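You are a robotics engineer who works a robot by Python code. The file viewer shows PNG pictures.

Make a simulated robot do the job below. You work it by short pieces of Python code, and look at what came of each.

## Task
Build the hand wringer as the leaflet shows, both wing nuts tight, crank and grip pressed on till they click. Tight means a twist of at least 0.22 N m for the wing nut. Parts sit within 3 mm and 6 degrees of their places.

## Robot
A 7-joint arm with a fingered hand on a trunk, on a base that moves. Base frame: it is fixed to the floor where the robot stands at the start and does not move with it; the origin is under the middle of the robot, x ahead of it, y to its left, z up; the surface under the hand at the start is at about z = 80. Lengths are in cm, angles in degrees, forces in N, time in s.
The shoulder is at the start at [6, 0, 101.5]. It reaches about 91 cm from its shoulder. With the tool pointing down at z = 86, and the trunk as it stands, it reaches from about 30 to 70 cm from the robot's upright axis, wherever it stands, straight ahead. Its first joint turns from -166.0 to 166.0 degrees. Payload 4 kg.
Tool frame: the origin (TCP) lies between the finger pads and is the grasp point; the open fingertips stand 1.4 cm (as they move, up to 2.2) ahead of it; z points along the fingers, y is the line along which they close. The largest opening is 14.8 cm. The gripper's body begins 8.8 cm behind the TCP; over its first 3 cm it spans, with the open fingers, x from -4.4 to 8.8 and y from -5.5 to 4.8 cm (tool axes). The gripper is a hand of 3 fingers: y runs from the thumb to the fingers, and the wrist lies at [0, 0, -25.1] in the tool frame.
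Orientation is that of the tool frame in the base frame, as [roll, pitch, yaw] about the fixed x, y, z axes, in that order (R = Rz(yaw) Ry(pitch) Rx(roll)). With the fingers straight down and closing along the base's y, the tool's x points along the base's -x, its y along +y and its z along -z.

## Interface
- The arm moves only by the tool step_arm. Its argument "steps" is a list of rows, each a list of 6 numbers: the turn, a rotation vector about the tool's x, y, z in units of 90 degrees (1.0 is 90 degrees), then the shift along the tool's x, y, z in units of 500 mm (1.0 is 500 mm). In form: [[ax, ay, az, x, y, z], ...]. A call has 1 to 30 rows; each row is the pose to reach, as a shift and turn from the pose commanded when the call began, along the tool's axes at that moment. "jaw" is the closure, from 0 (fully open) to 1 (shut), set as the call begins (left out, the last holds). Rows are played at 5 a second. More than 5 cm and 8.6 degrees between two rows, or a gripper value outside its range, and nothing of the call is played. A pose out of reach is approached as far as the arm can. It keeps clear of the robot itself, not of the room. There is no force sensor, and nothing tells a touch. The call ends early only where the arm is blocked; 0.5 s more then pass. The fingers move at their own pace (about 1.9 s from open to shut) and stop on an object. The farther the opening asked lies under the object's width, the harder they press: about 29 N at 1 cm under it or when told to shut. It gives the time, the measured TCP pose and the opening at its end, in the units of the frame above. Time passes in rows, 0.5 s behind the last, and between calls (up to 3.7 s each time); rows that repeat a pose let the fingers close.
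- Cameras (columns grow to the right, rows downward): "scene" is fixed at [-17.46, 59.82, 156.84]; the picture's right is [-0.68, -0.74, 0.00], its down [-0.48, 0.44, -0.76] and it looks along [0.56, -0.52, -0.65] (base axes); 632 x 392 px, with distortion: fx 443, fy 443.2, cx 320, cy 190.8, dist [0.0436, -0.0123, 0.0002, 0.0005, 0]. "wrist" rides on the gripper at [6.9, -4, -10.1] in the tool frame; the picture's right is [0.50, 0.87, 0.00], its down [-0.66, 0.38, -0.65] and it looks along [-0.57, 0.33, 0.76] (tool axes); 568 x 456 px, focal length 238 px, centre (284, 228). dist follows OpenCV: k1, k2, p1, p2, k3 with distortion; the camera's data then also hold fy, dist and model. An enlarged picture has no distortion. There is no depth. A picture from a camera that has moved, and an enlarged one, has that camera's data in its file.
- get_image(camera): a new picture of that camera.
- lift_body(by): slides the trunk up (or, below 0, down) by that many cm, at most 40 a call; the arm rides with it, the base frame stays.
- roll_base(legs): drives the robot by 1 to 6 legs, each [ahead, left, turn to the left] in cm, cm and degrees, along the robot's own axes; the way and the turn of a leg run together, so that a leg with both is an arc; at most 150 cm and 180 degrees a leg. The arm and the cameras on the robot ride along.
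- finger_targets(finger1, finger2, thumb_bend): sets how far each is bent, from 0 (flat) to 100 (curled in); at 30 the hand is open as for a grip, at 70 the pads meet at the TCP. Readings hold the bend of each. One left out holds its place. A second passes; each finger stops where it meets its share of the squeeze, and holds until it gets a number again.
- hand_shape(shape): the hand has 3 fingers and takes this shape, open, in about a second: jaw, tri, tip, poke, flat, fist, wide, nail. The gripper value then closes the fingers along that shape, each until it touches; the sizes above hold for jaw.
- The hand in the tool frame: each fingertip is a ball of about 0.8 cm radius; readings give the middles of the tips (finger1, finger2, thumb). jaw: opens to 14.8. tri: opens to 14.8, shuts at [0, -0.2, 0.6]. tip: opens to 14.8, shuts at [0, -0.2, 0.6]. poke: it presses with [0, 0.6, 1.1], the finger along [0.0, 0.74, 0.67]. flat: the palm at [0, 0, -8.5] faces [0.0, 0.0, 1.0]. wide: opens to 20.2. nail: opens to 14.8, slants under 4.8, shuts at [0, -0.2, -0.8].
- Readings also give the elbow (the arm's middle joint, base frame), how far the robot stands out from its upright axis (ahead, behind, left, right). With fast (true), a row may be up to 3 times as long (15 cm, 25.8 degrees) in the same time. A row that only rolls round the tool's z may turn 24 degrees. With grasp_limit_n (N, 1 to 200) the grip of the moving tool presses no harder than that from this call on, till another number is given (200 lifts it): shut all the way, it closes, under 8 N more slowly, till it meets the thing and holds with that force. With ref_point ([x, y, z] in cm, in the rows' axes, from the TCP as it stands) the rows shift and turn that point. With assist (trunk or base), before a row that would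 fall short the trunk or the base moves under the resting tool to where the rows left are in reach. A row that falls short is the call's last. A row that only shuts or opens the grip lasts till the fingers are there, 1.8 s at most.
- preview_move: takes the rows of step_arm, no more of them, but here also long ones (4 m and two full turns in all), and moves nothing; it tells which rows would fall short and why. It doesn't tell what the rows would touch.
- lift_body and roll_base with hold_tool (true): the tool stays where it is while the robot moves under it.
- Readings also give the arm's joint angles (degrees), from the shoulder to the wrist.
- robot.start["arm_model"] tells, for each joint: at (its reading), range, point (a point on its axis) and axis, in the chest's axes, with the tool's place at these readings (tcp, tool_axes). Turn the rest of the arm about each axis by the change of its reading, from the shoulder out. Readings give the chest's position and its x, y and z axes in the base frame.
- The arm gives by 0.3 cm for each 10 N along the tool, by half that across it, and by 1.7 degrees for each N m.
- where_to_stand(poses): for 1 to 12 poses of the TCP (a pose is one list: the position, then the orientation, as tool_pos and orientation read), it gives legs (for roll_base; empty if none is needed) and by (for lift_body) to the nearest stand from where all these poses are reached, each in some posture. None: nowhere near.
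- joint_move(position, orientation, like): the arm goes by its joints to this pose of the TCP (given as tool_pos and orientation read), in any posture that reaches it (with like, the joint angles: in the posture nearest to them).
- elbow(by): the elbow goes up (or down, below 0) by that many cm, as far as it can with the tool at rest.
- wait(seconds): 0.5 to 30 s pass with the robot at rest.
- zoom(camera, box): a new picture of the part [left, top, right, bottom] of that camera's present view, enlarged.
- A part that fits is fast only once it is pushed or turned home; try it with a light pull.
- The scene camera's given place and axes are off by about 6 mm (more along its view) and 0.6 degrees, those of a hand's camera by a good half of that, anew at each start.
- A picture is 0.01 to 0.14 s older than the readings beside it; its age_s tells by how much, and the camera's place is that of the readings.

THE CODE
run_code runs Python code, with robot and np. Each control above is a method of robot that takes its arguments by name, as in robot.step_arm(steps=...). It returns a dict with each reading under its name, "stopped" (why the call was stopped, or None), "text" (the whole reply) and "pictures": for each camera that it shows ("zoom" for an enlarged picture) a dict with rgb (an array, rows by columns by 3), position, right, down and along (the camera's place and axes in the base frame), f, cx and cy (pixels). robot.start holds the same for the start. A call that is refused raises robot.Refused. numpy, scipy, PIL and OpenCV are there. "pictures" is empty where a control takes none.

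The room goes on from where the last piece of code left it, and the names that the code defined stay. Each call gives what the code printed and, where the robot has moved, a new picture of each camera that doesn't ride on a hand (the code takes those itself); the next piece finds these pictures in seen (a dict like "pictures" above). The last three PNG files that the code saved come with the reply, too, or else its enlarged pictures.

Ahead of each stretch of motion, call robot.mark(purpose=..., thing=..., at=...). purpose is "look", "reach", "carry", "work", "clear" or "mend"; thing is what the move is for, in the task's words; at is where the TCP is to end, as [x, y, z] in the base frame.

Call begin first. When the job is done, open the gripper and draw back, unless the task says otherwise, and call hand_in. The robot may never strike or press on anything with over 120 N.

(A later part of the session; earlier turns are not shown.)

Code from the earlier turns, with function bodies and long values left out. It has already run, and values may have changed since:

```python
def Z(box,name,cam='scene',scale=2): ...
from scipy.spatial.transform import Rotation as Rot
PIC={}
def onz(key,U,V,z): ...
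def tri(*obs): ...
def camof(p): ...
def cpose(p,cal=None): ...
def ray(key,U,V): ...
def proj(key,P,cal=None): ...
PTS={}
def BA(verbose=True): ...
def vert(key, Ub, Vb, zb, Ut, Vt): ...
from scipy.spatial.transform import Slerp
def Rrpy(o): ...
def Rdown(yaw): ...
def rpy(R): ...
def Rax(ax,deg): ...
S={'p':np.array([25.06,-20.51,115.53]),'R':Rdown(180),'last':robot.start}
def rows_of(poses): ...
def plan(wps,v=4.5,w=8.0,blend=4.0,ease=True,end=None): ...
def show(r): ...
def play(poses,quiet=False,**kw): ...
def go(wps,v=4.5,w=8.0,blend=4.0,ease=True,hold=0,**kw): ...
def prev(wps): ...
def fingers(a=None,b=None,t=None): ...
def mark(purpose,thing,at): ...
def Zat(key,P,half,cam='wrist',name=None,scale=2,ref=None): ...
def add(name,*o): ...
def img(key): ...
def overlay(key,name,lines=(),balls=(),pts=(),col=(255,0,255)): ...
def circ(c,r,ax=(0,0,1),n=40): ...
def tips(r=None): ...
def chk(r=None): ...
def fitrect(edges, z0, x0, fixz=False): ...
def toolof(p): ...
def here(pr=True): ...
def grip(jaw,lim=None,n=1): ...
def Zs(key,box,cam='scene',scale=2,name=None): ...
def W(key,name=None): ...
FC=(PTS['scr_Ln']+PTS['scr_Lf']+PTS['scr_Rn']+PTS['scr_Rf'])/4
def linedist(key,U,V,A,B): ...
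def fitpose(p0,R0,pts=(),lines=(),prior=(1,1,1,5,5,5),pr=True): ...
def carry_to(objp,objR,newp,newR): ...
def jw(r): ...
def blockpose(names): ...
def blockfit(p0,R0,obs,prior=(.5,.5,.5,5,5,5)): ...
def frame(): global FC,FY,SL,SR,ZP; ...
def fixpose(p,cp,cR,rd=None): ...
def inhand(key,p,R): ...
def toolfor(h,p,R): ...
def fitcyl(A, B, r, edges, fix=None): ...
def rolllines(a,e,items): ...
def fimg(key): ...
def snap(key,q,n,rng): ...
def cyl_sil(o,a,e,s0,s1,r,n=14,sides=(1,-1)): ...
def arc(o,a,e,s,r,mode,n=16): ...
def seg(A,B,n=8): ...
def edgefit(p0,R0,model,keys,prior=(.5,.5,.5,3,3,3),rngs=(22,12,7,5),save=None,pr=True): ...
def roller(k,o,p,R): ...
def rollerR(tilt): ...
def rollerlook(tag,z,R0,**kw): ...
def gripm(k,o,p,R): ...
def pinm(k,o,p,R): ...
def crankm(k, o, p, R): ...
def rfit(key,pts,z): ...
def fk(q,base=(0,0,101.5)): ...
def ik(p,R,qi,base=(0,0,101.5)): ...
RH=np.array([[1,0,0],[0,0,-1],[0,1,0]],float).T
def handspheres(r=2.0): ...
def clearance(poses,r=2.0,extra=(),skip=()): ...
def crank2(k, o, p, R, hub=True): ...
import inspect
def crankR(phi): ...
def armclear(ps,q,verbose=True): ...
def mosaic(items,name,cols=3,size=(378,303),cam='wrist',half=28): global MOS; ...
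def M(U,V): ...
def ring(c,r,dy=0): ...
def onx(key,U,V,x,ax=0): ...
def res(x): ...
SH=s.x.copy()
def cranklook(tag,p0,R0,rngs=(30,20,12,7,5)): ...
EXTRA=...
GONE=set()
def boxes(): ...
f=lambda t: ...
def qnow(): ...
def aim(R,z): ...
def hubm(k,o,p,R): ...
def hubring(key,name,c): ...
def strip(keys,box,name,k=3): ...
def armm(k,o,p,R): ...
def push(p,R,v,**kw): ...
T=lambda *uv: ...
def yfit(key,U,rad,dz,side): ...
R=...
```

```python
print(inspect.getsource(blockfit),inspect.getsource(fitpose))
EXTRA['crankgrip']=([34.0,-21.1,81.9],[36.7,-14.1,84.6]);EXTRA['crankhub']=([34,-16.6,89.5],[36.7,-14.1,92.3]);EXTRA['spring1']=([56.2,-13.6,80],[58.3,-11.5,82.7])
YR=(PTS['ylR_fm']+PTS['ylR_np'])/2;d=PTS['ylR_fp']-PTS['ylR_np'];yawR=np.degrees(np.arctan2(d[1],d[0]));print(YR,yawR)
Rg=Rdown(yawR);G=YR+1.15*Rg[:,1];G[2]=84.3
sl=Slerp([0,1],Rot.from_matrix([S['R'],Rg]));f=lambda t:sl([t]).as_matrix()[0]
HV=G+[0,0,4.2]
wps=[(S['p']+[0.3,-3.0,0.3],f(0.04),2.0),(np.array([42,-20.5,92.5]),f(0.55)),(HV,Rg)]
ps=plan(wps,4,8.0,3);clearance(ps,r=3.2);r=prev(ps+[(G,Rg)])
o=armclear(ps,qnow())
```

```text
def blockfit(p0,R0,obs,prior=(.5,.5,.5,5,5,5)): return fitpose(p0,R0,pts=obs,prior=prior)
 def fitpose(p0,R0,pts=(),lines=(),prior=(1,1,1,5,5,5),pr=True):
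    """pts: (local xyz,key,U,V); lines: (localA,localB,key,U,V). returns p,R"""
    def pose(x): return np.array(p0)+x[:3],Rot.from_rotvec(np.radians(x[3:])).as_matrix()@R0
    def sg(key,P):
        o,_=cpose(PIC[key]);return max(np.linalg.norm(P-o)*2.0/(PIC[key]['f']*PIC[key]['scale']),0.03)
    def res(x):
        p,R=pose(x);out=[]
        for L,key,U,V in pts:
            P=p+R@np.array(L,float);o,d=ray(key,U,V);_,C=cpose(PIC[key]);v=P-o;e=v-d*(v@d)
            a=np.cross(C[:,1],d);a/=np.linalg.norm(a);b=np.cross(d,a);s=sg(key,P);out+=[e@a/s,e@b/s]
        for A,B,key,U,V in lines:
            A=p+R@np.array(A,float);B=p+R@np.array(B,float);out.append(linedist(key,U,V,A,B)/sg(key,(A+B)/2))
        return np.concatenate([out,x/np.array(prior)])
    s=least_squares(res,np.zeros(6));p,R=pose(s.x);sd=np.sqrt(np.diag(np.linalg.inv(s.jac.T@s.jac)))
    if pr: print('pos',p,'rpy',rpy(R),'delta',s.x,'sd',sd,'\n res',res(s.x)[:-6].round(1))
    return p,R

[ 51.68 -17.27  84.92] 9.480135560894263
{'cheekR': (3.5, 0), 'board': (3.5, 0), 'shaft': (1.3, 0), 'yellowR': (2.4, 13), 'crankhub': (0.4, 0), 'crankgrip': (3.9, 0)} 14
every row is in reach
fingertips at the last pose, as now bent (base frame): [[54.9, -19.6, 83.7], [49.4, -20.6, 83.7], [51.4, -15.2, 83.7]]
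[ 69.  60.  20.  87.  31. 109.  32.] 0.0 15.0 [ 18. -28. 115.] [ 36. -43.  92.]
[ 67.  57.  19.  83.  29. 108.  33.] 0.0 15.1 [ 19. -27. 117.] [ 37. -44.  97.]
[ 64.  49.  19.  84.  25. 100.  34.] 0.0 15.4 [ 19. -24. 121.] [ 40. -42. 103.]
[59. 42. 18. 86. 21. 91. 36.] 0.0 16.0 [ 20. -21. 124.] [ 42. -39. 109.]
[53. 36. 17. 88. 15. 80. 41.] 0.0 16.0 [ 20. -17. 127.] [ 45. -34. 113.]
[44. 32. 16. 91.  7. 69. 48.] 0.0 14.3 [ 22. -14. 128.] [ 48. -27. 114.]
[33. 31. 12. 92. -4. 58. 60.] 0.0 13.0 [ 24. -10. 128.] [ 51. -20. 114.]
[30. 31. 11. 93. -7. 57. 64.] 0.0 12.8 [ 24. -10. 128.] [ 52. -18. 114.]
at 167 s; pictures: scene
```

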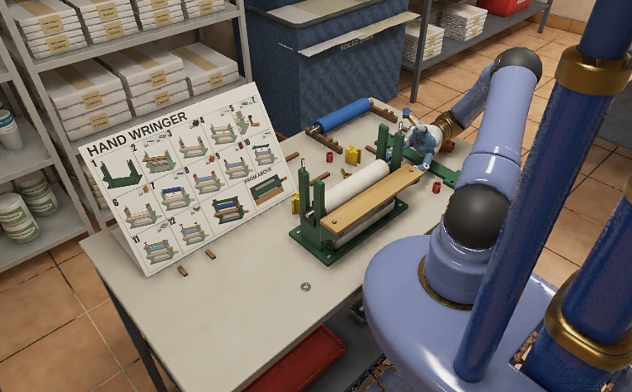

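```python
mark('reach','right yellow block',G)
play(ps,grasp_limit_n=10)
fingers(64,64,52.5)
def hitbox(o,P,lo,hi,eps=0.03):
    d=P-o;lo=np.array(lo,float)+eps;hi=np.array(hi,float)-eps
    with np.errstate(divide='ignore',invalid='ignore'):
        t0=(lo-o)/d;t1=(hi-o)/d
    a=np.minimum(t0,t1).max(-1);b=np.maximum(t0,t1).min(-1)
    return (a<b)&(a<1)&(b>0)
def fingerhide(k,o,P):
    if 'tips' not in PIC[k]: return np.zeros(len(P),bool)
    tp,tR=PIC[k]['tool'];h=np.zeros(len(P),bool);d=P-o;L=np.linalg.norm(d,axis=1);d=d/L[:,None]
    for t in PIC[k]['tips']:
        q=np.hypot(t[0],t[1]);u=np.array([t[0],t[1],0])/max(q,1e-6);K=np.array([u*q+[0,0,t[2]],u*(q*.6+2.1)+[0,0,-1.3],u*(q*.45+3.3)+[0,0,-4.2],u*3.4+[0,0,-8.5]])
        for a,b in zip(K[:-1],K[1:]):
            for s in np.linspace(0,1,5):
                c=tp+tR@(a+(b-a)*s);w=c-o;al=d@w;h|=(np.linalg.norm(w-d*al[:,None],axis=1)<1.05)&(al<L+0.3)
    return h
def framehide(o,P):
    h=np.zeros(len(P),bool)
    for yy in (FC[1]+12.5,FC[1]-12.5):
        for s in (-1,1):
            xs=sorted([FC[0]+s*1.28,FC[0]+s*3.4]);h|=hitbox(o,P,[xs[0],yy-.6,80],[xs[1],yy+.6,101],-0.08)
    return h|hitbox(o,P,[26.1,FC[1]-14.2,91.8],[31.2,FC[1]+14.2,92.8],-0.08)
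def polymodel(bx,edges,step=0.35):
    L=[];T=[]
    for a,b in edges:
        a=np.array(a,float);b=np.array(b,float);l=np.linalg.norm(b-a);n=max(1,int(round(l/step)))
        for s in (np.arange(n)+.5)/n: L.append(a+(b-a)*s);T.append((b-a)/l)
    L=np.array(L);T=np.array(T)
    def model(k,o,p,R):
        ol=R.T@(o-p);h=np.zeros(len(L),bool)
        for lo,hi in bx: h|=hitbox(ol,L,lo,hi)
        P=p+L@R.T;h|=fingerhide(k,o,P)|framehide(o,P)
        return [(a,R@b) for a,b in zip(P[~h],T[~h])]
    return model
def blockm(h,notch_top,notch_bot,A=1.88,B=1.26,g=0.70,w=1.18):
    bx=[([-A,g,-h],[A,B,0]),([-A,-B,-h],[A,-g,0]),([-w,-B,-h],[w,B,0])];E=[]
    for z,n in ((0,notch_top),(-h,notch_bot)):
        for sy in (-1,1):
            for sx in (-1,1):
                E+=[((sx*A,sy*B,z),(sx*(0.7 if n else 0),sy*B,z)),((sx*A,sy*B,z),(sx*A,sy*g,z)),((sx*A,sy*g,z),(sx*w,sy*g,z)),((sx*w,sy*g,z),(sx*w,0,z))]
    for sy in (-1,1):
        for sx in (-1,1): E+=[((sx*A,sy*B,0),(sx*A,sy*B,-h)),((sx*A,sy*g,0),(sx*A,sy*g,-h))]
    return polymodel(bx,E)
yellowm=blockm(4.86,True,True)
def Zt(key,P,half,cam='wrist',name=None):
    Zat(key,np.array(P,float),half,cam=cam,name=name);PIC[key]['tips']=S['last']['fingertips']
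Zt('y0w',YR+[0,0,-2],80);Zt('y0s',YR+[0,0,-2],25,'scene')
yp,yR=edgefit(YR,Rax([0,0,1],yawR),yellowm,['y0w','y0s'],prior=(.3,.3,.1,.3,.3,3),rngs=(20,12,7,5),save=['a.png','b.png'])
```

```text
t 170.2 pos [ 51.91 -18.56  88.46] ori [179.8, 0.2, 9.2] | err [ 0.04 -0.16 -0.04] [-0.23  0.16 -0.28] | open 4.11 bend [57.0, 57.0, 57.0] | q [29.2, 31.5, 10.1, 92.5, -6.5, 56.5, 63.8] trunk [-45.0, 14.0] stopped None
t 171.5 pos [ 51.9  -18.57  88.47] ori [179.7, 0.0, 9.4] | err [ 0.03 -0.17 -0.03] [-0.3  -0.05 -0.08] | open 3.94 bend [63.0, 63.0, 52.0] | q [29.2, 31.4, 10.1, 92.6, -6.5, 56.4, 63.8] trunk [-45.0, 14.0] stopped None
tips [[1.72, 1.05, 0.67], [-1.68, 0.97, 0.61], [-0.12, -4.1, 0.55]]
Traceback (most recent call last):
  File "code116", line 50, in <module>
    yp,yR=edgefit(YR,Rax([0,0,1],yawR),yellowm,['y0w','y0s'],prior=(.3,.3,.1,.3,.3,3),rngs=(20,12,7,5),save=['a.png','b.png'])
          ~~~~~~~^^^^^^^^^^^^^^^^^^^^^^^^^^^^^^^^^^^^^^^^^^^^^^^^^^^^^^^^^^^^^^^^^^^^^^^^^^^^^^^^^^^^^^^^^^^^^^^^^^^^^^^^^^^^^
  File "code49", line 38, in edgefit
    o,_=cpose(PIC[k]);m=model(k,o,p,R);P=np.array([a for a,b in m]);T=np.array([b for a,b in m])
                        ~~~~~^^^^^^^^^
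  File "code116", line 34, in model
    P=p+L@R.T;h|=fingerhide(k,o,P)|framehide(o,P)
                 ~~~~~~~~~~^^^^^^^
  File "code116", line 12, in fingerhide
    tp,tR=PIC[k]['tool'];h=np.zeros(len(P),bool);d=P-o;L=np.linalg.norm(d,axis=1);d=d/L[:,None]
          ~~~~~~^^^^^^^^
KeyError: 'tool'
at 171 s; pictures: scene, 582_zoom.png, 584_zoom.png
```

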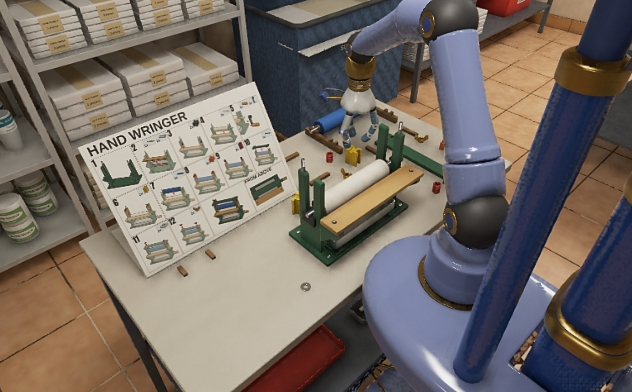

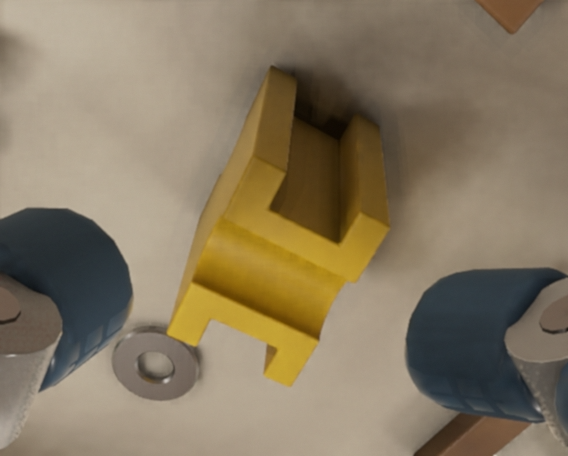

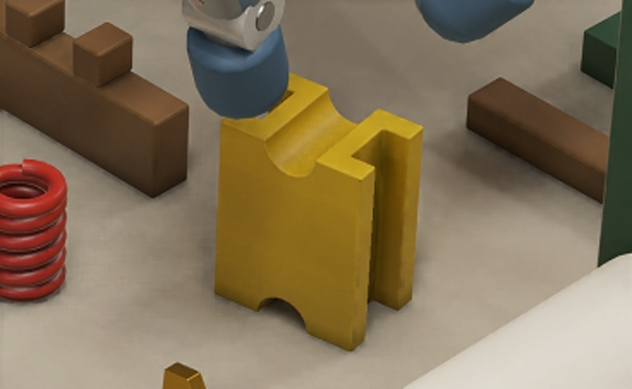

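```python
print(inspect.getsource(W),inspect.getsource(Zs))
def Zt(key,P,half,cam='wrist',name=None):
    Zat(key,np.array(P,float),half,cam=cam,name=name);PIC[key]['tips']=S['last']['fingertips']
    PIC[key].setdefault('tool',(np.array(S['last']['tool_pos'],float),Rrpy(*S['last']['orientation']) if len(inspect.signature(Rrpy).parameters)==3 else Rrpy(S['last']['orientation'])))
Zt('y0w',YR+[0,0,-2],80);Zt('y0s',YR+[0,0,-2],25,'scene')
yp,yR=edgefit(YR,Rax([0,0,1],yawR),yellowm,['y0w','y0s'],prior=(.3,.3,.1,.3,.3,3),rngs=(20,12,7,5),save=['a.png','b.png'])
```

```text
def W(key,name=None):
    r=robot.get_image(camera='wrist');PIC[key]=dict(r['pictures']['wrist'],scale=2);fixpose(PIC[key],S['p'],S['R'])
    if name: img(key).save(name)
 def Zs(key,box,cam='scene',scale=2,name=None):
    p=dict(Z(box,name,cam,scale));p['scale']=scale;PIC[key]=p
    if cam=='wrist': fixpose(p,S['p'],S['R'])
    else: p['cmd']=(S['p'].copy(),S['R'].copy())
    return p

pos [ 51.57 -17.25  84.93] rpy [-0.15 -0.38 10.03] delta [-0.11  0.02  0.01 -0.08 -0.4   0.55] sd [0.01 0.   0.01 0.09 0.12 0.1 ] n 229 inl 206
at 171 s; pictures: a.png, b.png
```

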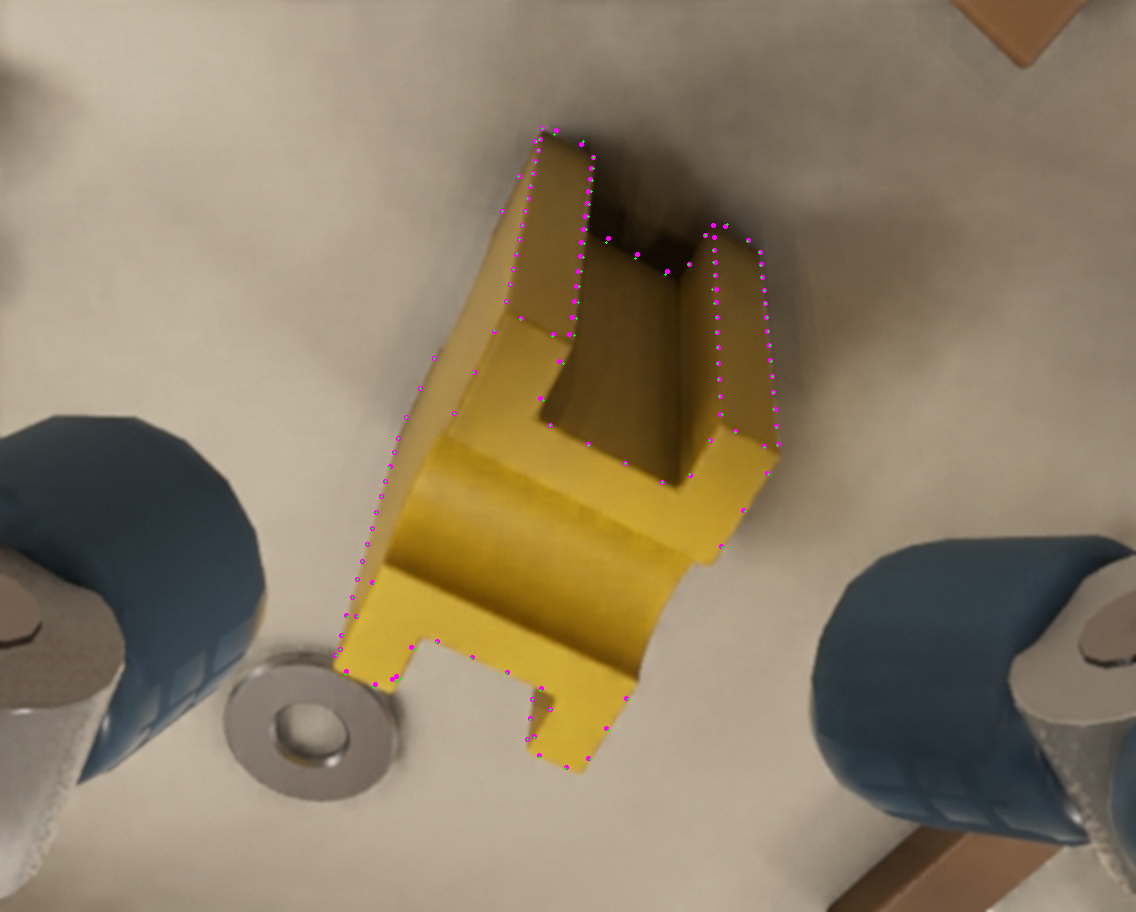

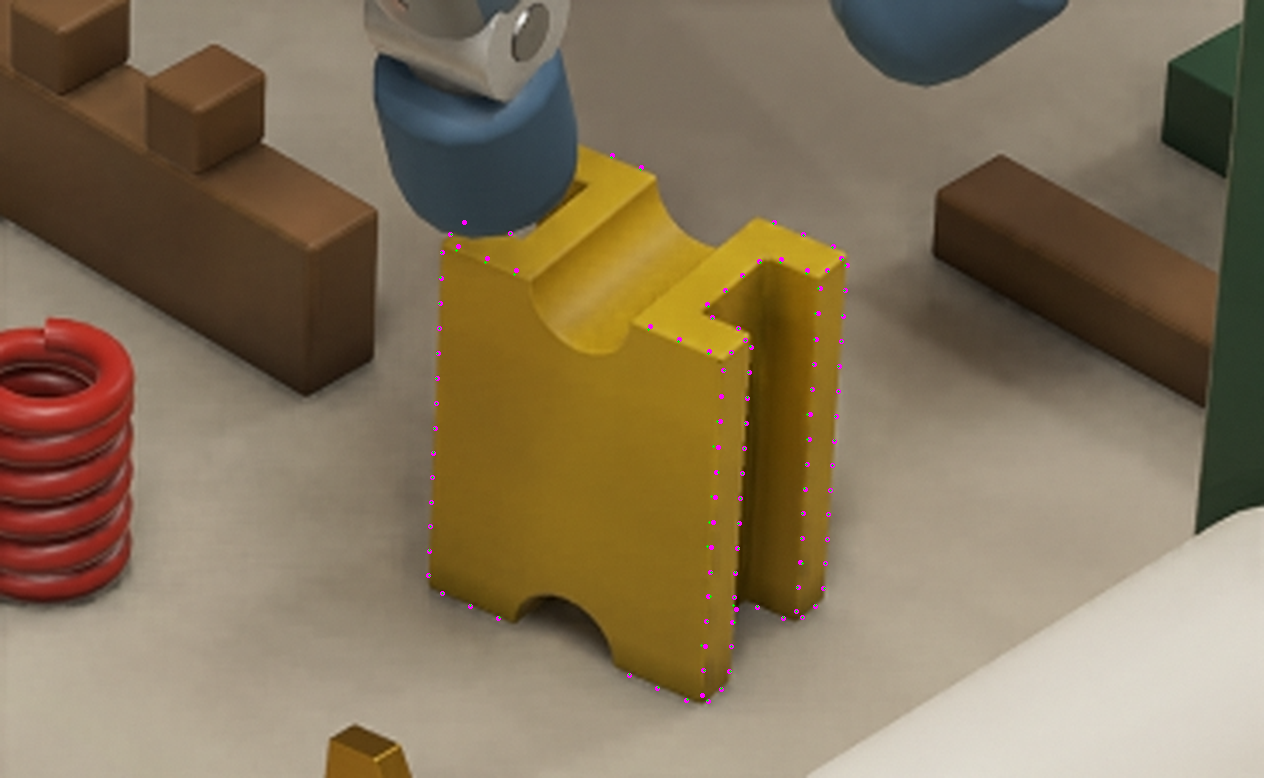

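```python
yawR=rpy(yR)[2];Rg=Rdown(yawR);G=yp+1.15*Rg[:,1];G[2]=84.3
go([(G+[0,0,2.0],Rg),(G,Rg,1.5)],v=2.5,blend=0.5)
fingers(67.3,67.3,63)
Zt('y1w',yp+[0,0,-2],80);Zt('y1s',yp+[0,0,-2],25,'scene')
yp1,yR1=edgefit(yp,yR,yellowm,['y1w','y1s'],prior=(.3,.3,.2,3,3,3),rngs=(24,16,10,7,5),save=['a.png','b.png'])
HY=inhand('y1w',yp1,yR1);print(HY)
```

```text
t 172.6 pos [ 51.65 -18.52  84.24] ori [179.8, 0.1, 9.8] | err [-0.12 -0.14 -0.06] [-0.21  0.06 -0.23] | open 3.86 bend [64.0, 64.0, 52.0] | q [28.7, 34.9, 9.3, 95.1, -7.1, 50.6, 63.6] trunk [-45.0, 14.0] stopped None
t 173.9 pos [ 51.64 -18.51  84.29] ori [179.8, 0.0, 9.7] | err [-0.13 -0.13 -0.01] [-0.2  -0.03 -0.33] | open 2.43 bend [66.0, 66.0, 61.0] | q [28.7, 34.8, 9.3, 95.1, -7.0, 50.6, 63.6] trunk [-45.0, 14.0] stopped None
tips [[1.2, 0.88, 0.57], [-1.21, 0.9, 0.72], [-0.02, -2.88, 0.8]]
pos [ 51.56 -17.37  84.93] rpy [-0.18 -0.03  9.77] delta [-0.01 -0.12  0.   -0.1   0.33 -0.25] sd [0.01 0.01 0.01 0.13 0.11 0.15] n 204 inl 186
(array([ 0.02, -1.07, -0.63]), array([[ 1., -0., -0.],
       [-0., -1., -0.],
       [-0.,  0., -1.]]))
at 174 s; pictures: scene, a.png, b.png
```

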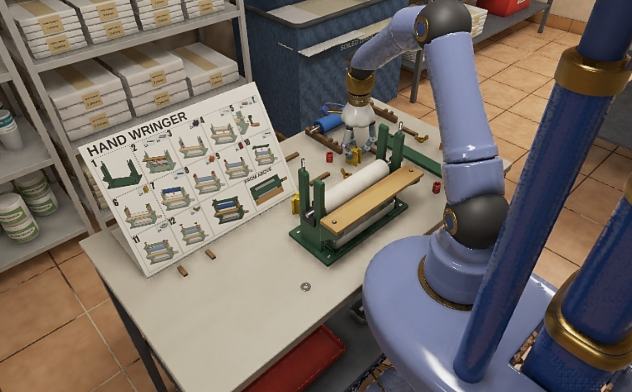

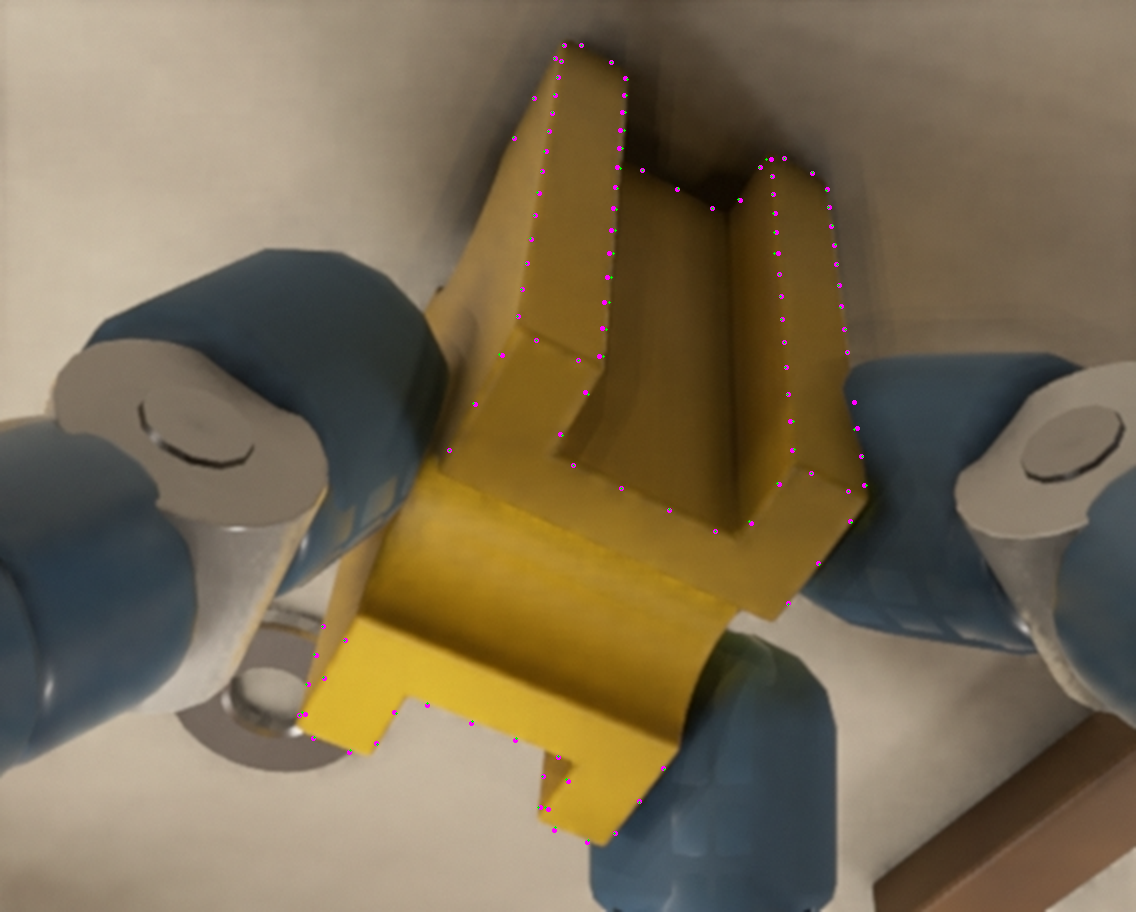

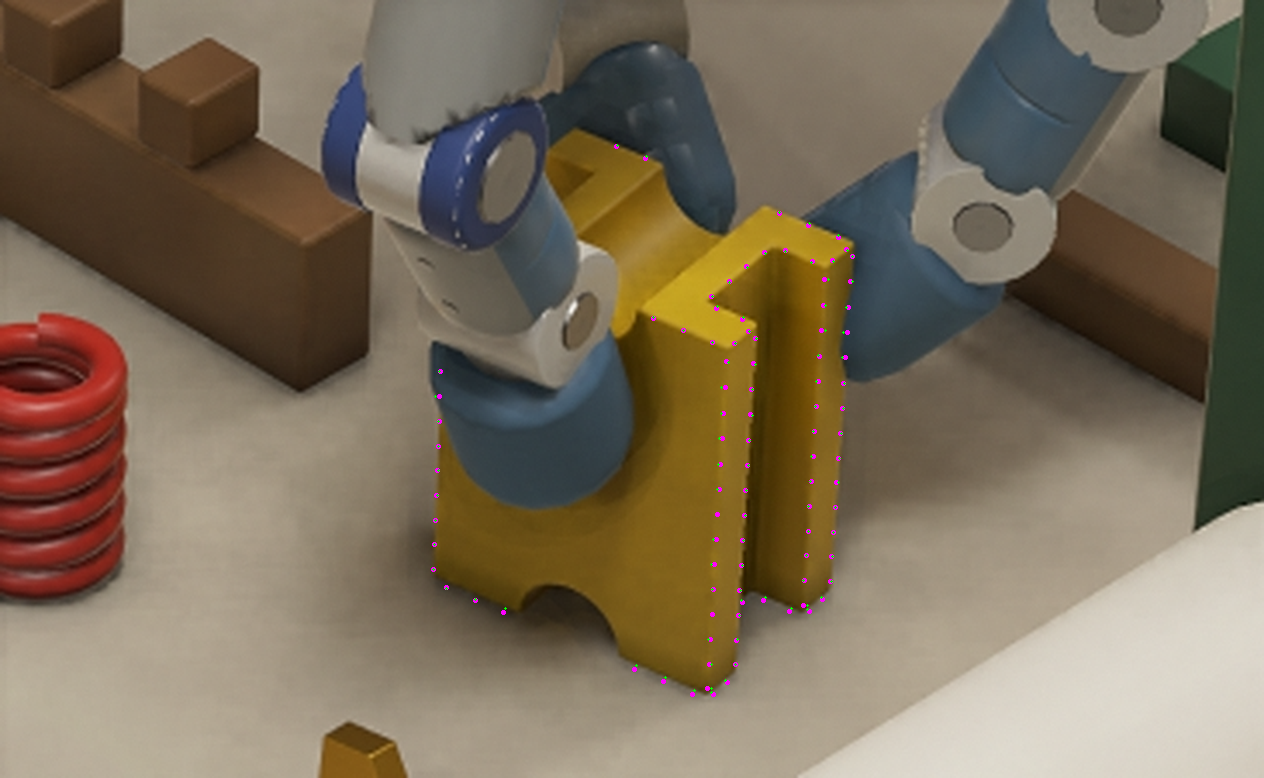

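```python
GONE.add('yellowR')
tgt=np.array([SR[0],SR[1],ZP+0.6+4.86])
ph,Rh=toolfor(HY,tgt,np.eye(3))
wps=[(S['p']+[-1,0.5,9],S['R']),(np.array([43,-14.3,107.0]),Rh),(ph+[0,0,1.0],Rh),(ph,Rh,1.5)]
ps=plan(wps,4.2,8,3)
ex=[(HY[0]+HY[1]@np.array([x,0,z]),1.0) for x in (-1,1) for z in (-1,-3.9)]
clearance(ps,r=[1.5,1.5,2.9],extra=ex);r=prev(ps+[(ph-[0,0,9.7],Rh)]);armclear(ps,qnow())
assert 'every row' in r['text']
mark('carry','right yellow block',ph-[0,0,9.7])
play(ps)
# the two posts of a cheek, origin at the slot's middle, z=0 at the post tops
def postedges():
    E=[]
    for s in (-1,1):
        for sy in (-1,1):
            E+=[((s*1.28,sy*.6,-0.6),(s*1.28,sy*.6,-5)),((s*3.4,sy*.6,-0.6),(s*3.4,sy*.6,-5))]
    return E
def postm(k,o,p,R):
    L=[];T=[]
    for a,b in postedges():
        for t in np.linspace(0,1,10): L.append(np.array(a)+(np.array(b)-a)*t)
    L=np.array(L);ol=R.T@(o-p);h=np.zeros(len(L),bool)
    for lo,hi in (([1.28,-.6,-20],[3.4,.6,0]),([-3.4,-.6,-20],[-1.28,.6,0])): h|=hitbox(ol,L,lo,hi)
    P=p+L@R.T;h|=fingerhide(k,o,P)
    if 'held' in PIC[k]:
        hp,hR,lo,hi=PIC[k]['held'];h|=hitbox(hR.T@(o-hp),(P-hp)@hR,lo,hi,-0.08)
    return [(a,R[:,2]) for a in P[~h]]
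Zt('y2w',tgt+[0,0,-4.5],90);Zt('y2s',tgt+[0,0,-4.5],25,'scene')
yp2,yR2=edgefit(tgt,np.eye(3),yellowm,['y2w','y2s'],prior=(.3,.3,.2,3,3,3),rngs=(24,16,10,7,5),save=['a.png','b.png'])
print('bottom',yp2+yR2@[0,0,-4.86],SR,inhand('y2w',yp2,yR2))
```

```text
{'cheekR': (0.5, 9), 'studR': (-0.1, 9), 'table': (2.1, 0), 'nut1': (3.5, 0)} 10
every row is in reach
fingertips at the last pose, as now bent (base frame): [[36.5, -13.9, 95.5], [34.1, -13.9, 95.4], [35.3, -10.1, 95.3]]
[29. 33. 10. 95. -7. 53. 63.] 0.0 11.6 [ 25. -10. 128.] [ 52. -18. 111.]
[29. 29. 10. 94. -6. 58. 63.] 0.0 13.7 [ 23.  -9. 129.] [ 51. -18. 115.]
[30. 25. 10. 93. -5. 63. 63.] 0.0 15.8 [ 21.  -8. 131.] [ 50. -18. 119.]
[30. 20. 10. 94. -4. 66. 64.] 0.0 16.2 [ 19.  -7. 132.] [ 48. -17. 122.]
[30. 15. 10. 95. -3. 70. 66.] 0.0 16.2 [ 17.  -5. 133.] [ 47. -16. 126.]
[30. 10. 10. 95. -2. 75. 68.] 0.0 16.2 [ 14.  -4. 134.] [ 45. -15. 129.]
[31.  5. 10. 97. -1. 78. 69.] 0.0 16.2 [ 12.  -3. 135.] [ 42. -14. 132.]
[ 31.  -2.   9. 104.   0.  78.  67.] 0.0 16.2 [  9.  -1. 135.] [ 38. -13. 132.]
[ 32.  -7.   7. 110.   1.  77.  65.] 0.0 16.2 [  6.   1. 135.] [ 35. -13. 132.]
[ 32.  -7.   7. 111.   1.  76.  65.] 0.0 16.2 [  6.   1. 135.] [ 35. -13. 131.]
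[ 32.  -7.   7. 111.   1.  76.  65.] 0.0 16.2 [  6.   1. 135.] [ 35. -13. 131.]
t 176.4 pos [ 35.33 -12.91 105.8 ] ori [-179.8, 0.1, -0.1] | err [ 0.05  0.04 -0.04] [ 0.2   0.05 -0.07] | open 2.34 bend [67.0, 66.0, 61.0] | q [30.1, -6.4, 5.7, 110.7, 0.9, 75.8, 65.4] trunk [-45.0, 14.0] stopped None
pos [ 35.35 -11.89 106.5 ] rpy [ 0.83 -1.67 -0.29] delta [ 0.04 -0.01  0.02  0.83 -1.67 -0.28] sd [0.01 0.01 0.01 0.14 0.15 0.14] n 171 inl 164
bottom [ 35.49 -11.82 101.64] [ 35.31 -11.88   0.  ] (array([ 0.05, -1.07, -0.7 ]), array([[ 1.  ,  0.  , -0.03],
       [ 0.  , -1.  ,  0.01],
       [-0.03, -0.01, -1.  ]]))
at 176 s; pictures: scene, a.png, b.png
```

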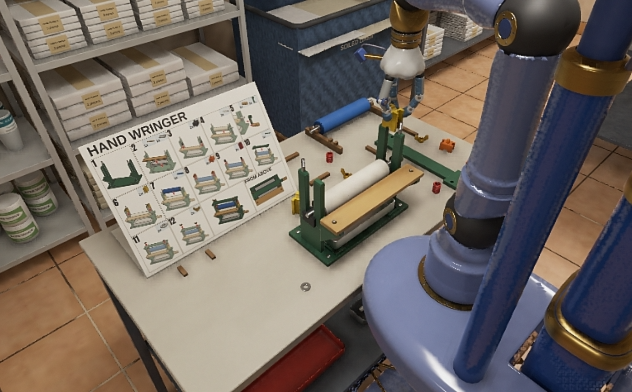

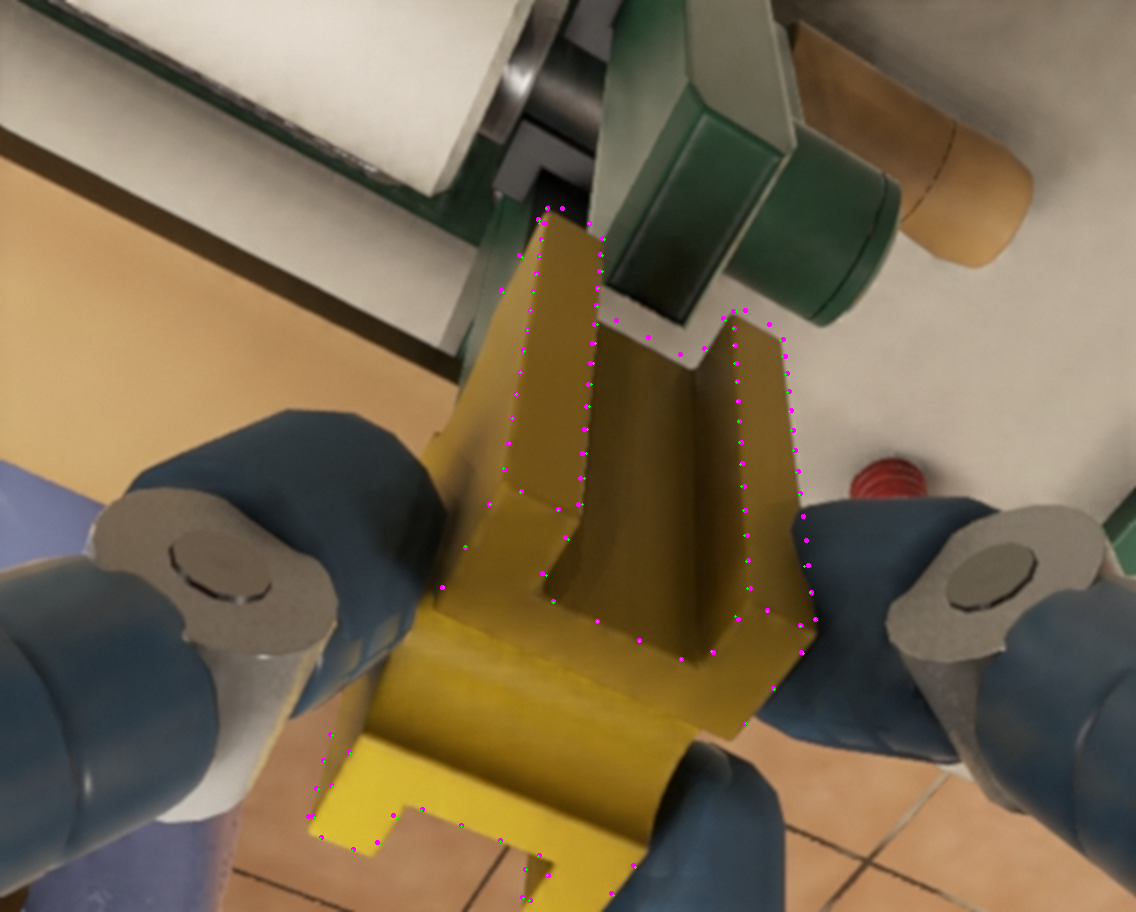

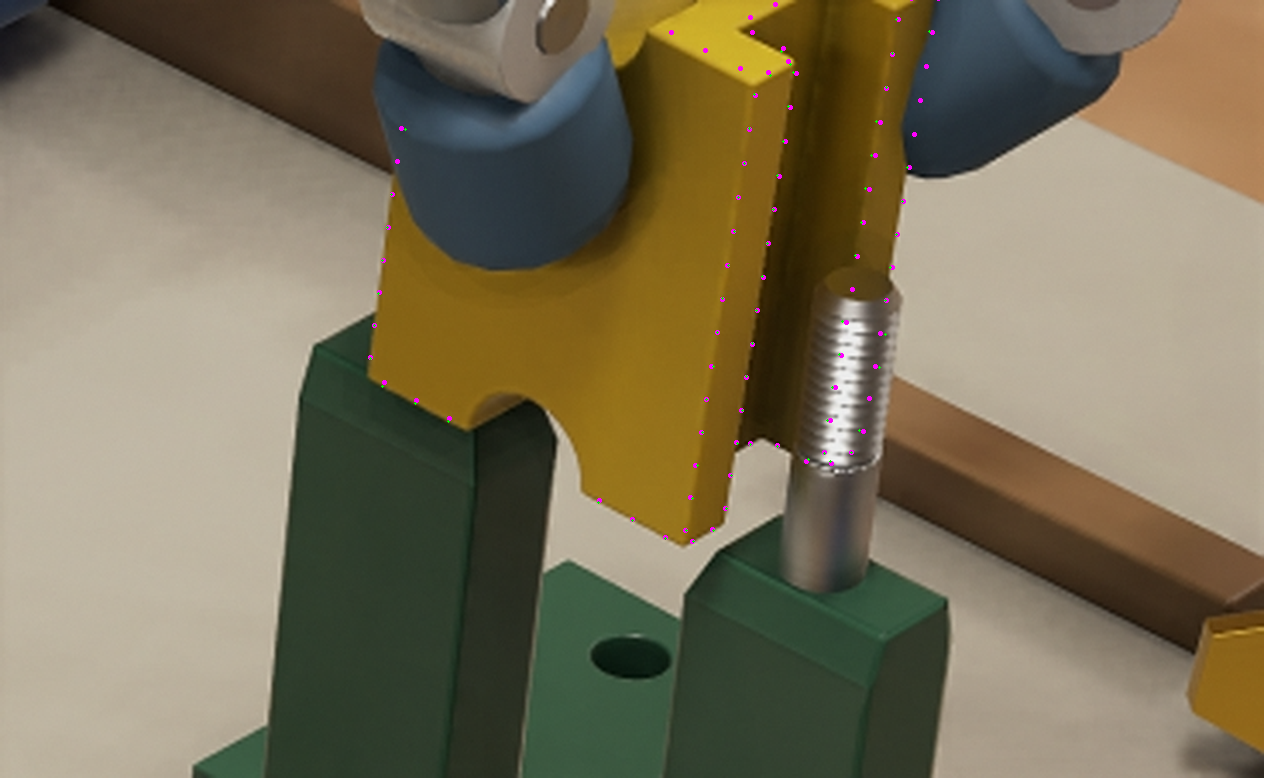

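```python
def slotin(bp,bR,slot,h,zend=96.15):
    p1,R1=carry_to(bp,bR,[slot[0],slot[1],ZP+0.25+h],np.eye(3));p2=p1.copy();p2[2]-=1.2;p3=p1.copy();p3[2]=zend
    go([(p1,R1,0.5),(p2,R1,0.7),(p3,R1,2.0)],blend=0.05,w=2)
    return np.array([slot[0],slot[1],ZP+0.25+h-(p1[2]-zend)])
e=slotin(yp2,yR2,SR,4.86)
Zt('y3w',e+[0,0,-2],90,name='a.png');Zt('y3s',e+[0,0,-1],30,'scene',name='b.png');print(e)
```

```text
t 178.3 pos [ 35.27 -12.97  96.21] ori [179.2, 1.7, 0.5] | err [ 0.05 -0.02  0.06] [ 0.02 -0.02  0.26] | open 2.34 bend [67.0, 66.0, 60.0] | q [29.2, -0.8, 6.3, 122.8, -1.5, 59.3, 67.5] trunk [-45.0, 14.0] stopped None
[ 35.31 -11.88  96.79]
at 178 s; pictures: scene, a.png, b.png
```

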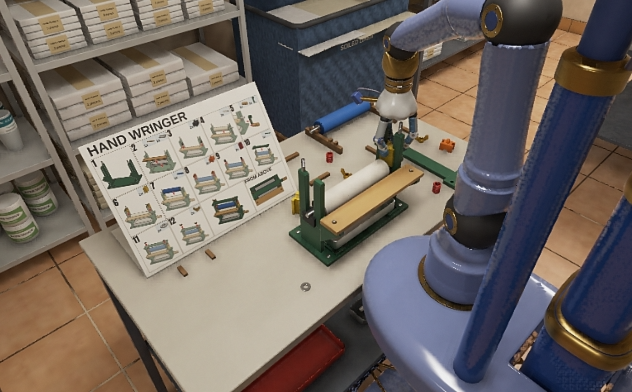

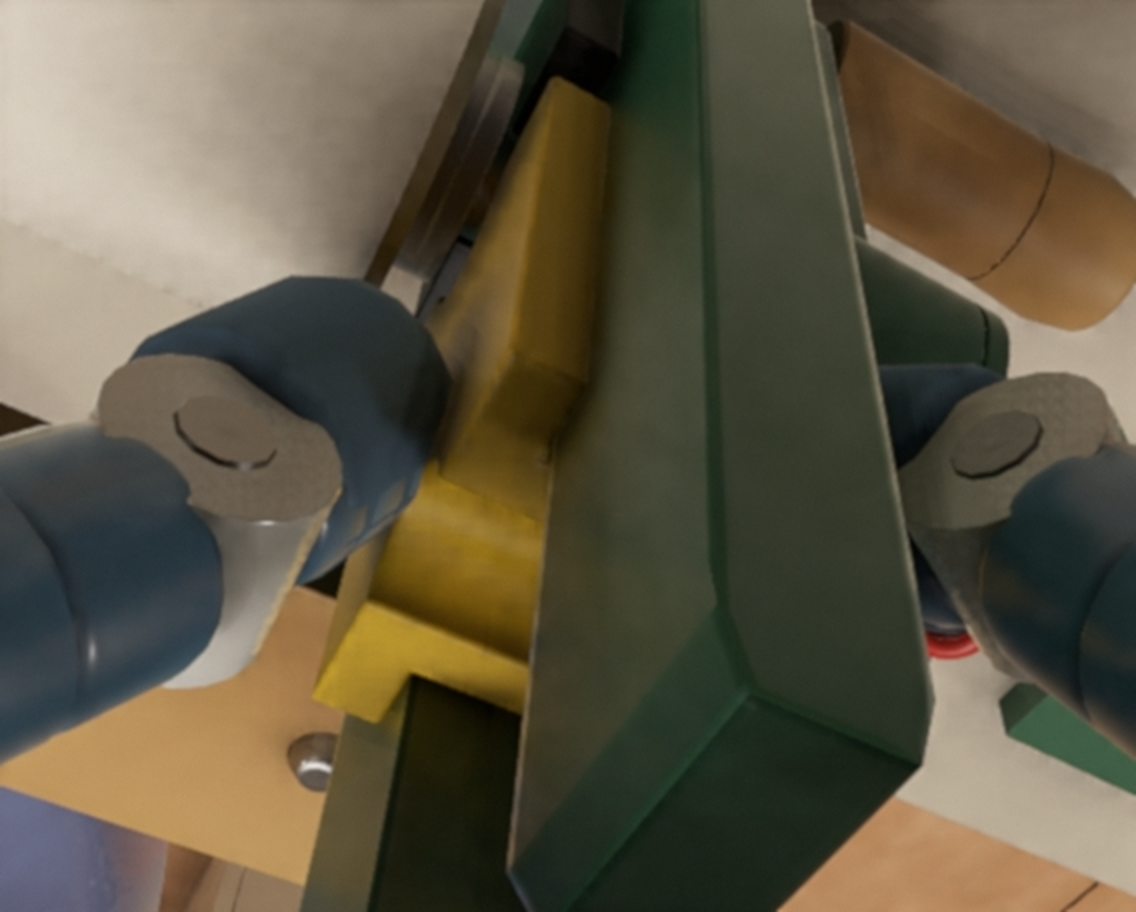

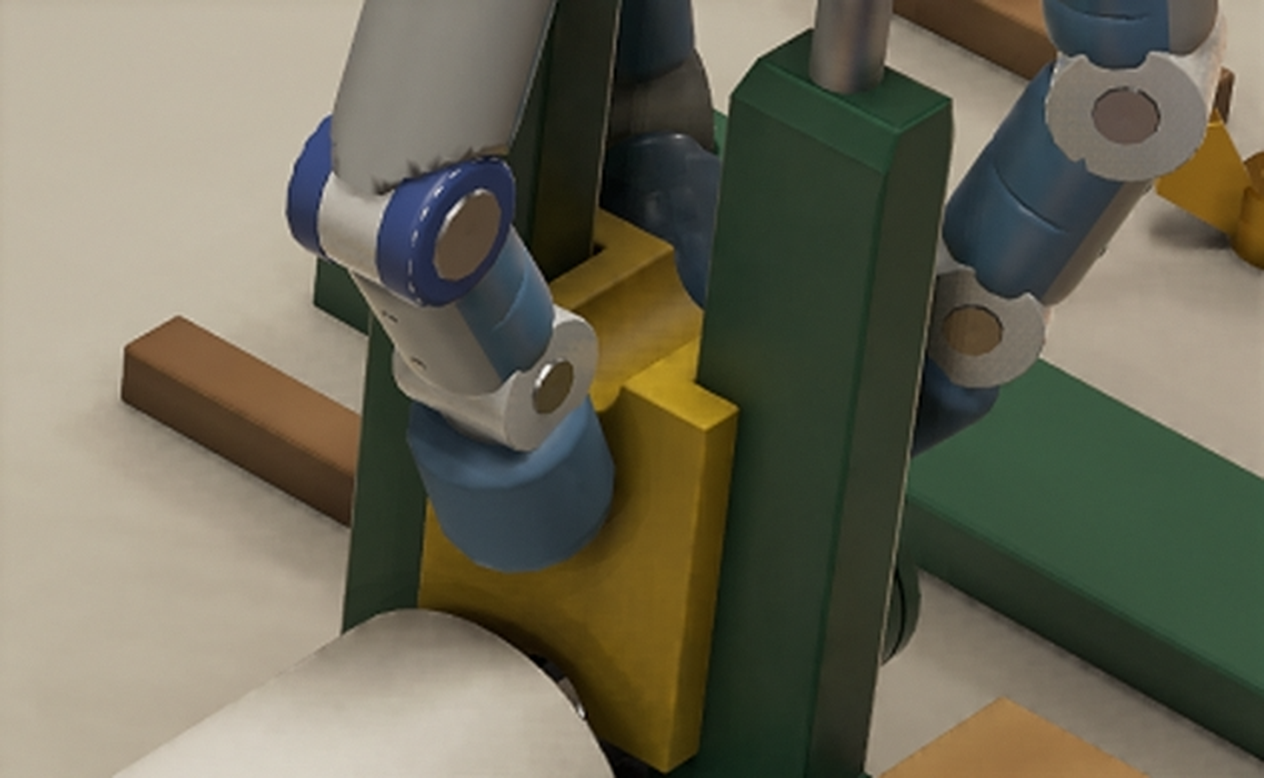

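```python
YL=sum(PTS['ylL_'+k] for k in 'abcd')/4;d=PTS['ylL_a']+PTS['ylL_d']-PTS['ylL_b']-PTS['ylL_c'];yawL=np.degrees(np.arctan2(d[1],d[0]));print(YL,yawL)
Rg=Rdown(yawL);G=YL+1.15*Rg[:,1];G[2]=84.3;HV=G+[0,0,4.0]
R0_=Rdown(0)
wps=[(S['p']+[0,0,8.0],R0_),(np.array([42.5,-5,104]),Rdown(-25)),(HV+[0,-0.5,6],Rg),(HV,Rg,3)]
ps=plan(wps,4.4,8,3);clearance(ps,r=[1.95,1.95,4.1]);r=prev(ps+[(G,Rg)]);o=armclear(ps+[(G,Rg)],qnow())
mark('clear','right yellow block',S['p']+[0,0,8])
fingers(64,64,52.5)
Zt('y4s',e+[0,0,-2],30,'scene',name='b.png')
```

```text
[46.62  7.19 84.92] -64.01978541040185
{'cheekL': (3.9, 12), 'cheekR': (0.6, 0), 'studR': (0.5, 2), 'roller': (3.4, 12), 'yellowL': (2.2, 12)} 13
every row is in reach
fingertips at the last pose, as now bent (base frame): [[45.4, 5.3, 83.7], [44.4, 7.4, 83.6], [48.1, 7.9, 83.6]]
[ 29.  -3.   6. 120.  -1.  63.  67.] 0.0 15.1 [  8.  -1. 135.] [ 36. -13. 124.]
[ 28.  -5.   8. 112.   1.  73.  76.] 0.0 16.2 [  7.   0. 135.] [ 37. -11. 129.]
[ 23.   1.  14. 107.  -0.  73. 102.] 0.0 16.2 [ 10.  -1. 135.] [ 41.  -6. 129.]
[ 18.   4.  17. 108.  -1.  68. 127.] 0.0 16.2 [ 12.  -1. 135.] [ 43.  -1. 126.]
[ 12.   9.  18. 110.  -3.  62. 150.] 0.0 16.2 [ 15.  -1. 134.] [ 45.   3. 122.]
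[  6.  14.  18. 112.  -5.  55. 168.] 0.0 12.3 [ 18.  -0. 133.] [ 46.   6. 118.]
[  5.  19.  17. 115.  -7.  48. 170.] 0.0 8.9 [ 20.  -0. 132.] [ 46.   7. 113.]
[  4.  23.  16. 117.  -9.  42. 172.] 0.0 6.5 [ 22.  -0. 131.] [ 46.   7. 109.]
t 179.3 pos [ 35.26 -12.96  96.26] ori [179.2, 1.6, 0.5] | err [ 0.04 -0.01  0.11] [ 0.02 -0.12  0.26] | open 3.83 bend [64.0, 64.0, 52.0] | q [29.2, -0.9, 6.3, 122.8, -1.5, 59.3, 67.4] trunk [-45.0, 14.0] stopped None
tips [[1.57, 0.94, 0.56], [-1.6, 0.97, 0.72], [0.03, -4.12, 0.56]]
at 180 s; pictures: scene, b.png
```

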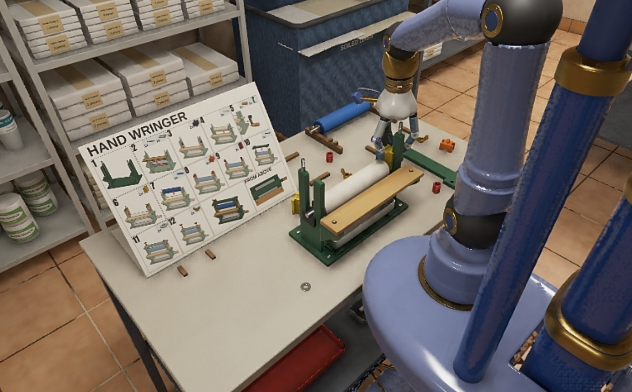

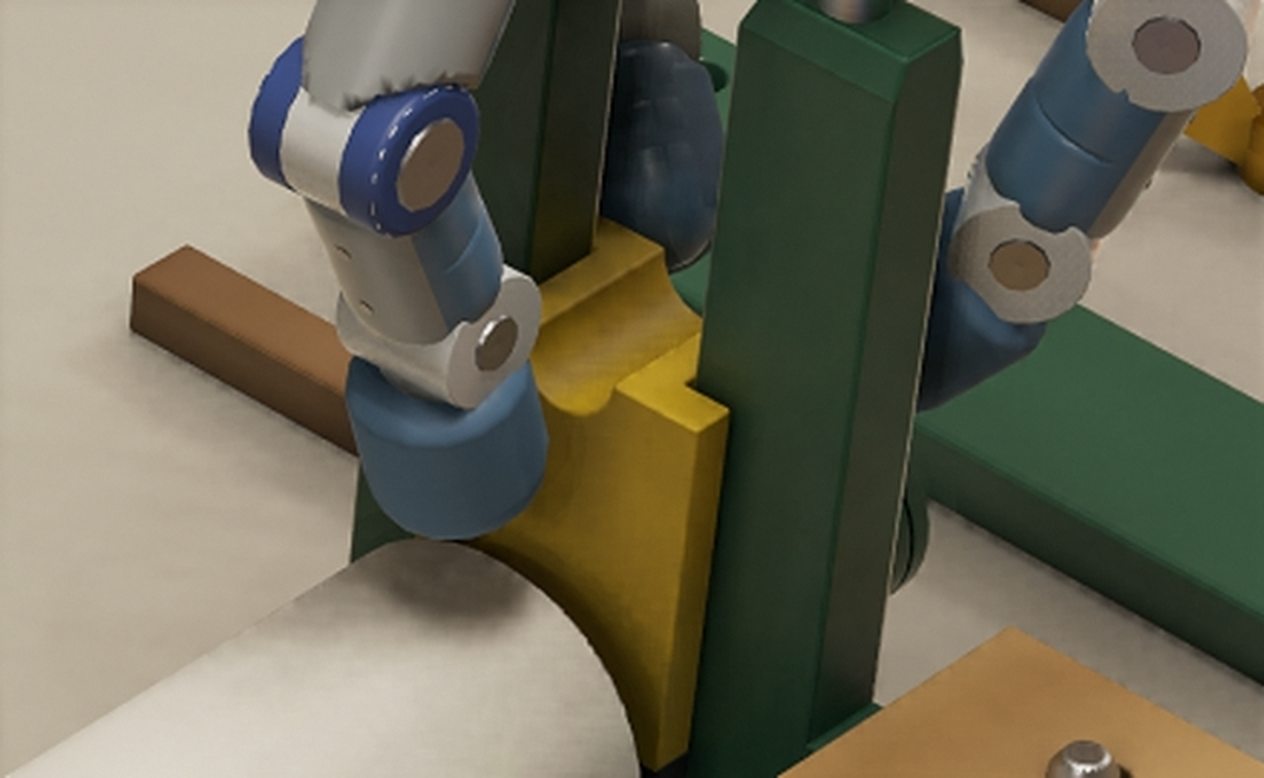

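```python
print(onx('y4s',699,433,SR[0]-1.88),onx('y3s',708,430,SR[0]-1.88))
mark('reach','left yellow block',G)
play(ps)
Zt('y5w',YL+[0,0,-2],80);Zt('y5s',YL+[0,0,-2],25,'scene')
yp,yR=edgefit(YL,Rax([0,0,1],yawL),yellowm,['y5w','y5s'],prior=(.3,.3,.1,.3,.3,3),rngs=(20,12,7,5),save=['a.png','b.png'])
print(S['last']['text'])
```

```text
[ 33.43 -10.59  95.77] [ 33.43 -10.75  96.69]
t 182.6 pos [45.7   6.58 88.38] ori [179.8, 0.0, -63.9] | err [ 0.11 -0.11  0.08] [-0.09  0.18  0.12] | open 3.84 bend [64.0, 64.0, 52.0] | q [9.1, 19.0, 21.7, 114.3, -9.2, 48.5, 171.6] trunk [-45.0, 14.0] stopped None
pos [46.69  7.21 84.86] rpy [ -0.1   -0.2  -63.62] delta [ 0.07  0.01 -0.06 -0.22 -0.    0.4 ] sd [0.01 0.01 0.01 0.13 0.14 0.13] n 179 inl 159
clock: 182.6
tool_pos: [45.7, 6.58, 88.38]
orientation: [179.8, 0.0, -63.9]
opening: 3.84
shape: fingers
bend: [64.0, 64.0, 52.0]
fingertips: [[1.57, 0.94, 0.56], [-1.56, 1.04, 0.57], [0.03, -4.12, 0.56]]
joint angles: [9.1, 19.0, 21.7, 114.3, -9.2, 48.5, 171.6]
elbow: [20.36, -0.82, 131.9]
joints allow a turn about the tool's z of: [0.0, -360.0]
trunk travel left (down, up): [-45.0, 14.0]
robot x, y, heading: [0.01, -0.06, -0.1]
stands out: [54.9, 28.5, 32.2, 26.1]
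chest position: [0.04, -0.0, 101.5]
chest axes: [[1.0, 0.0, 0.0], [0.0, 1.0, -0.0001], [0.0, 0.0001, 1.0]]
at 183 s; pictures: scene, a.png, b.png
```

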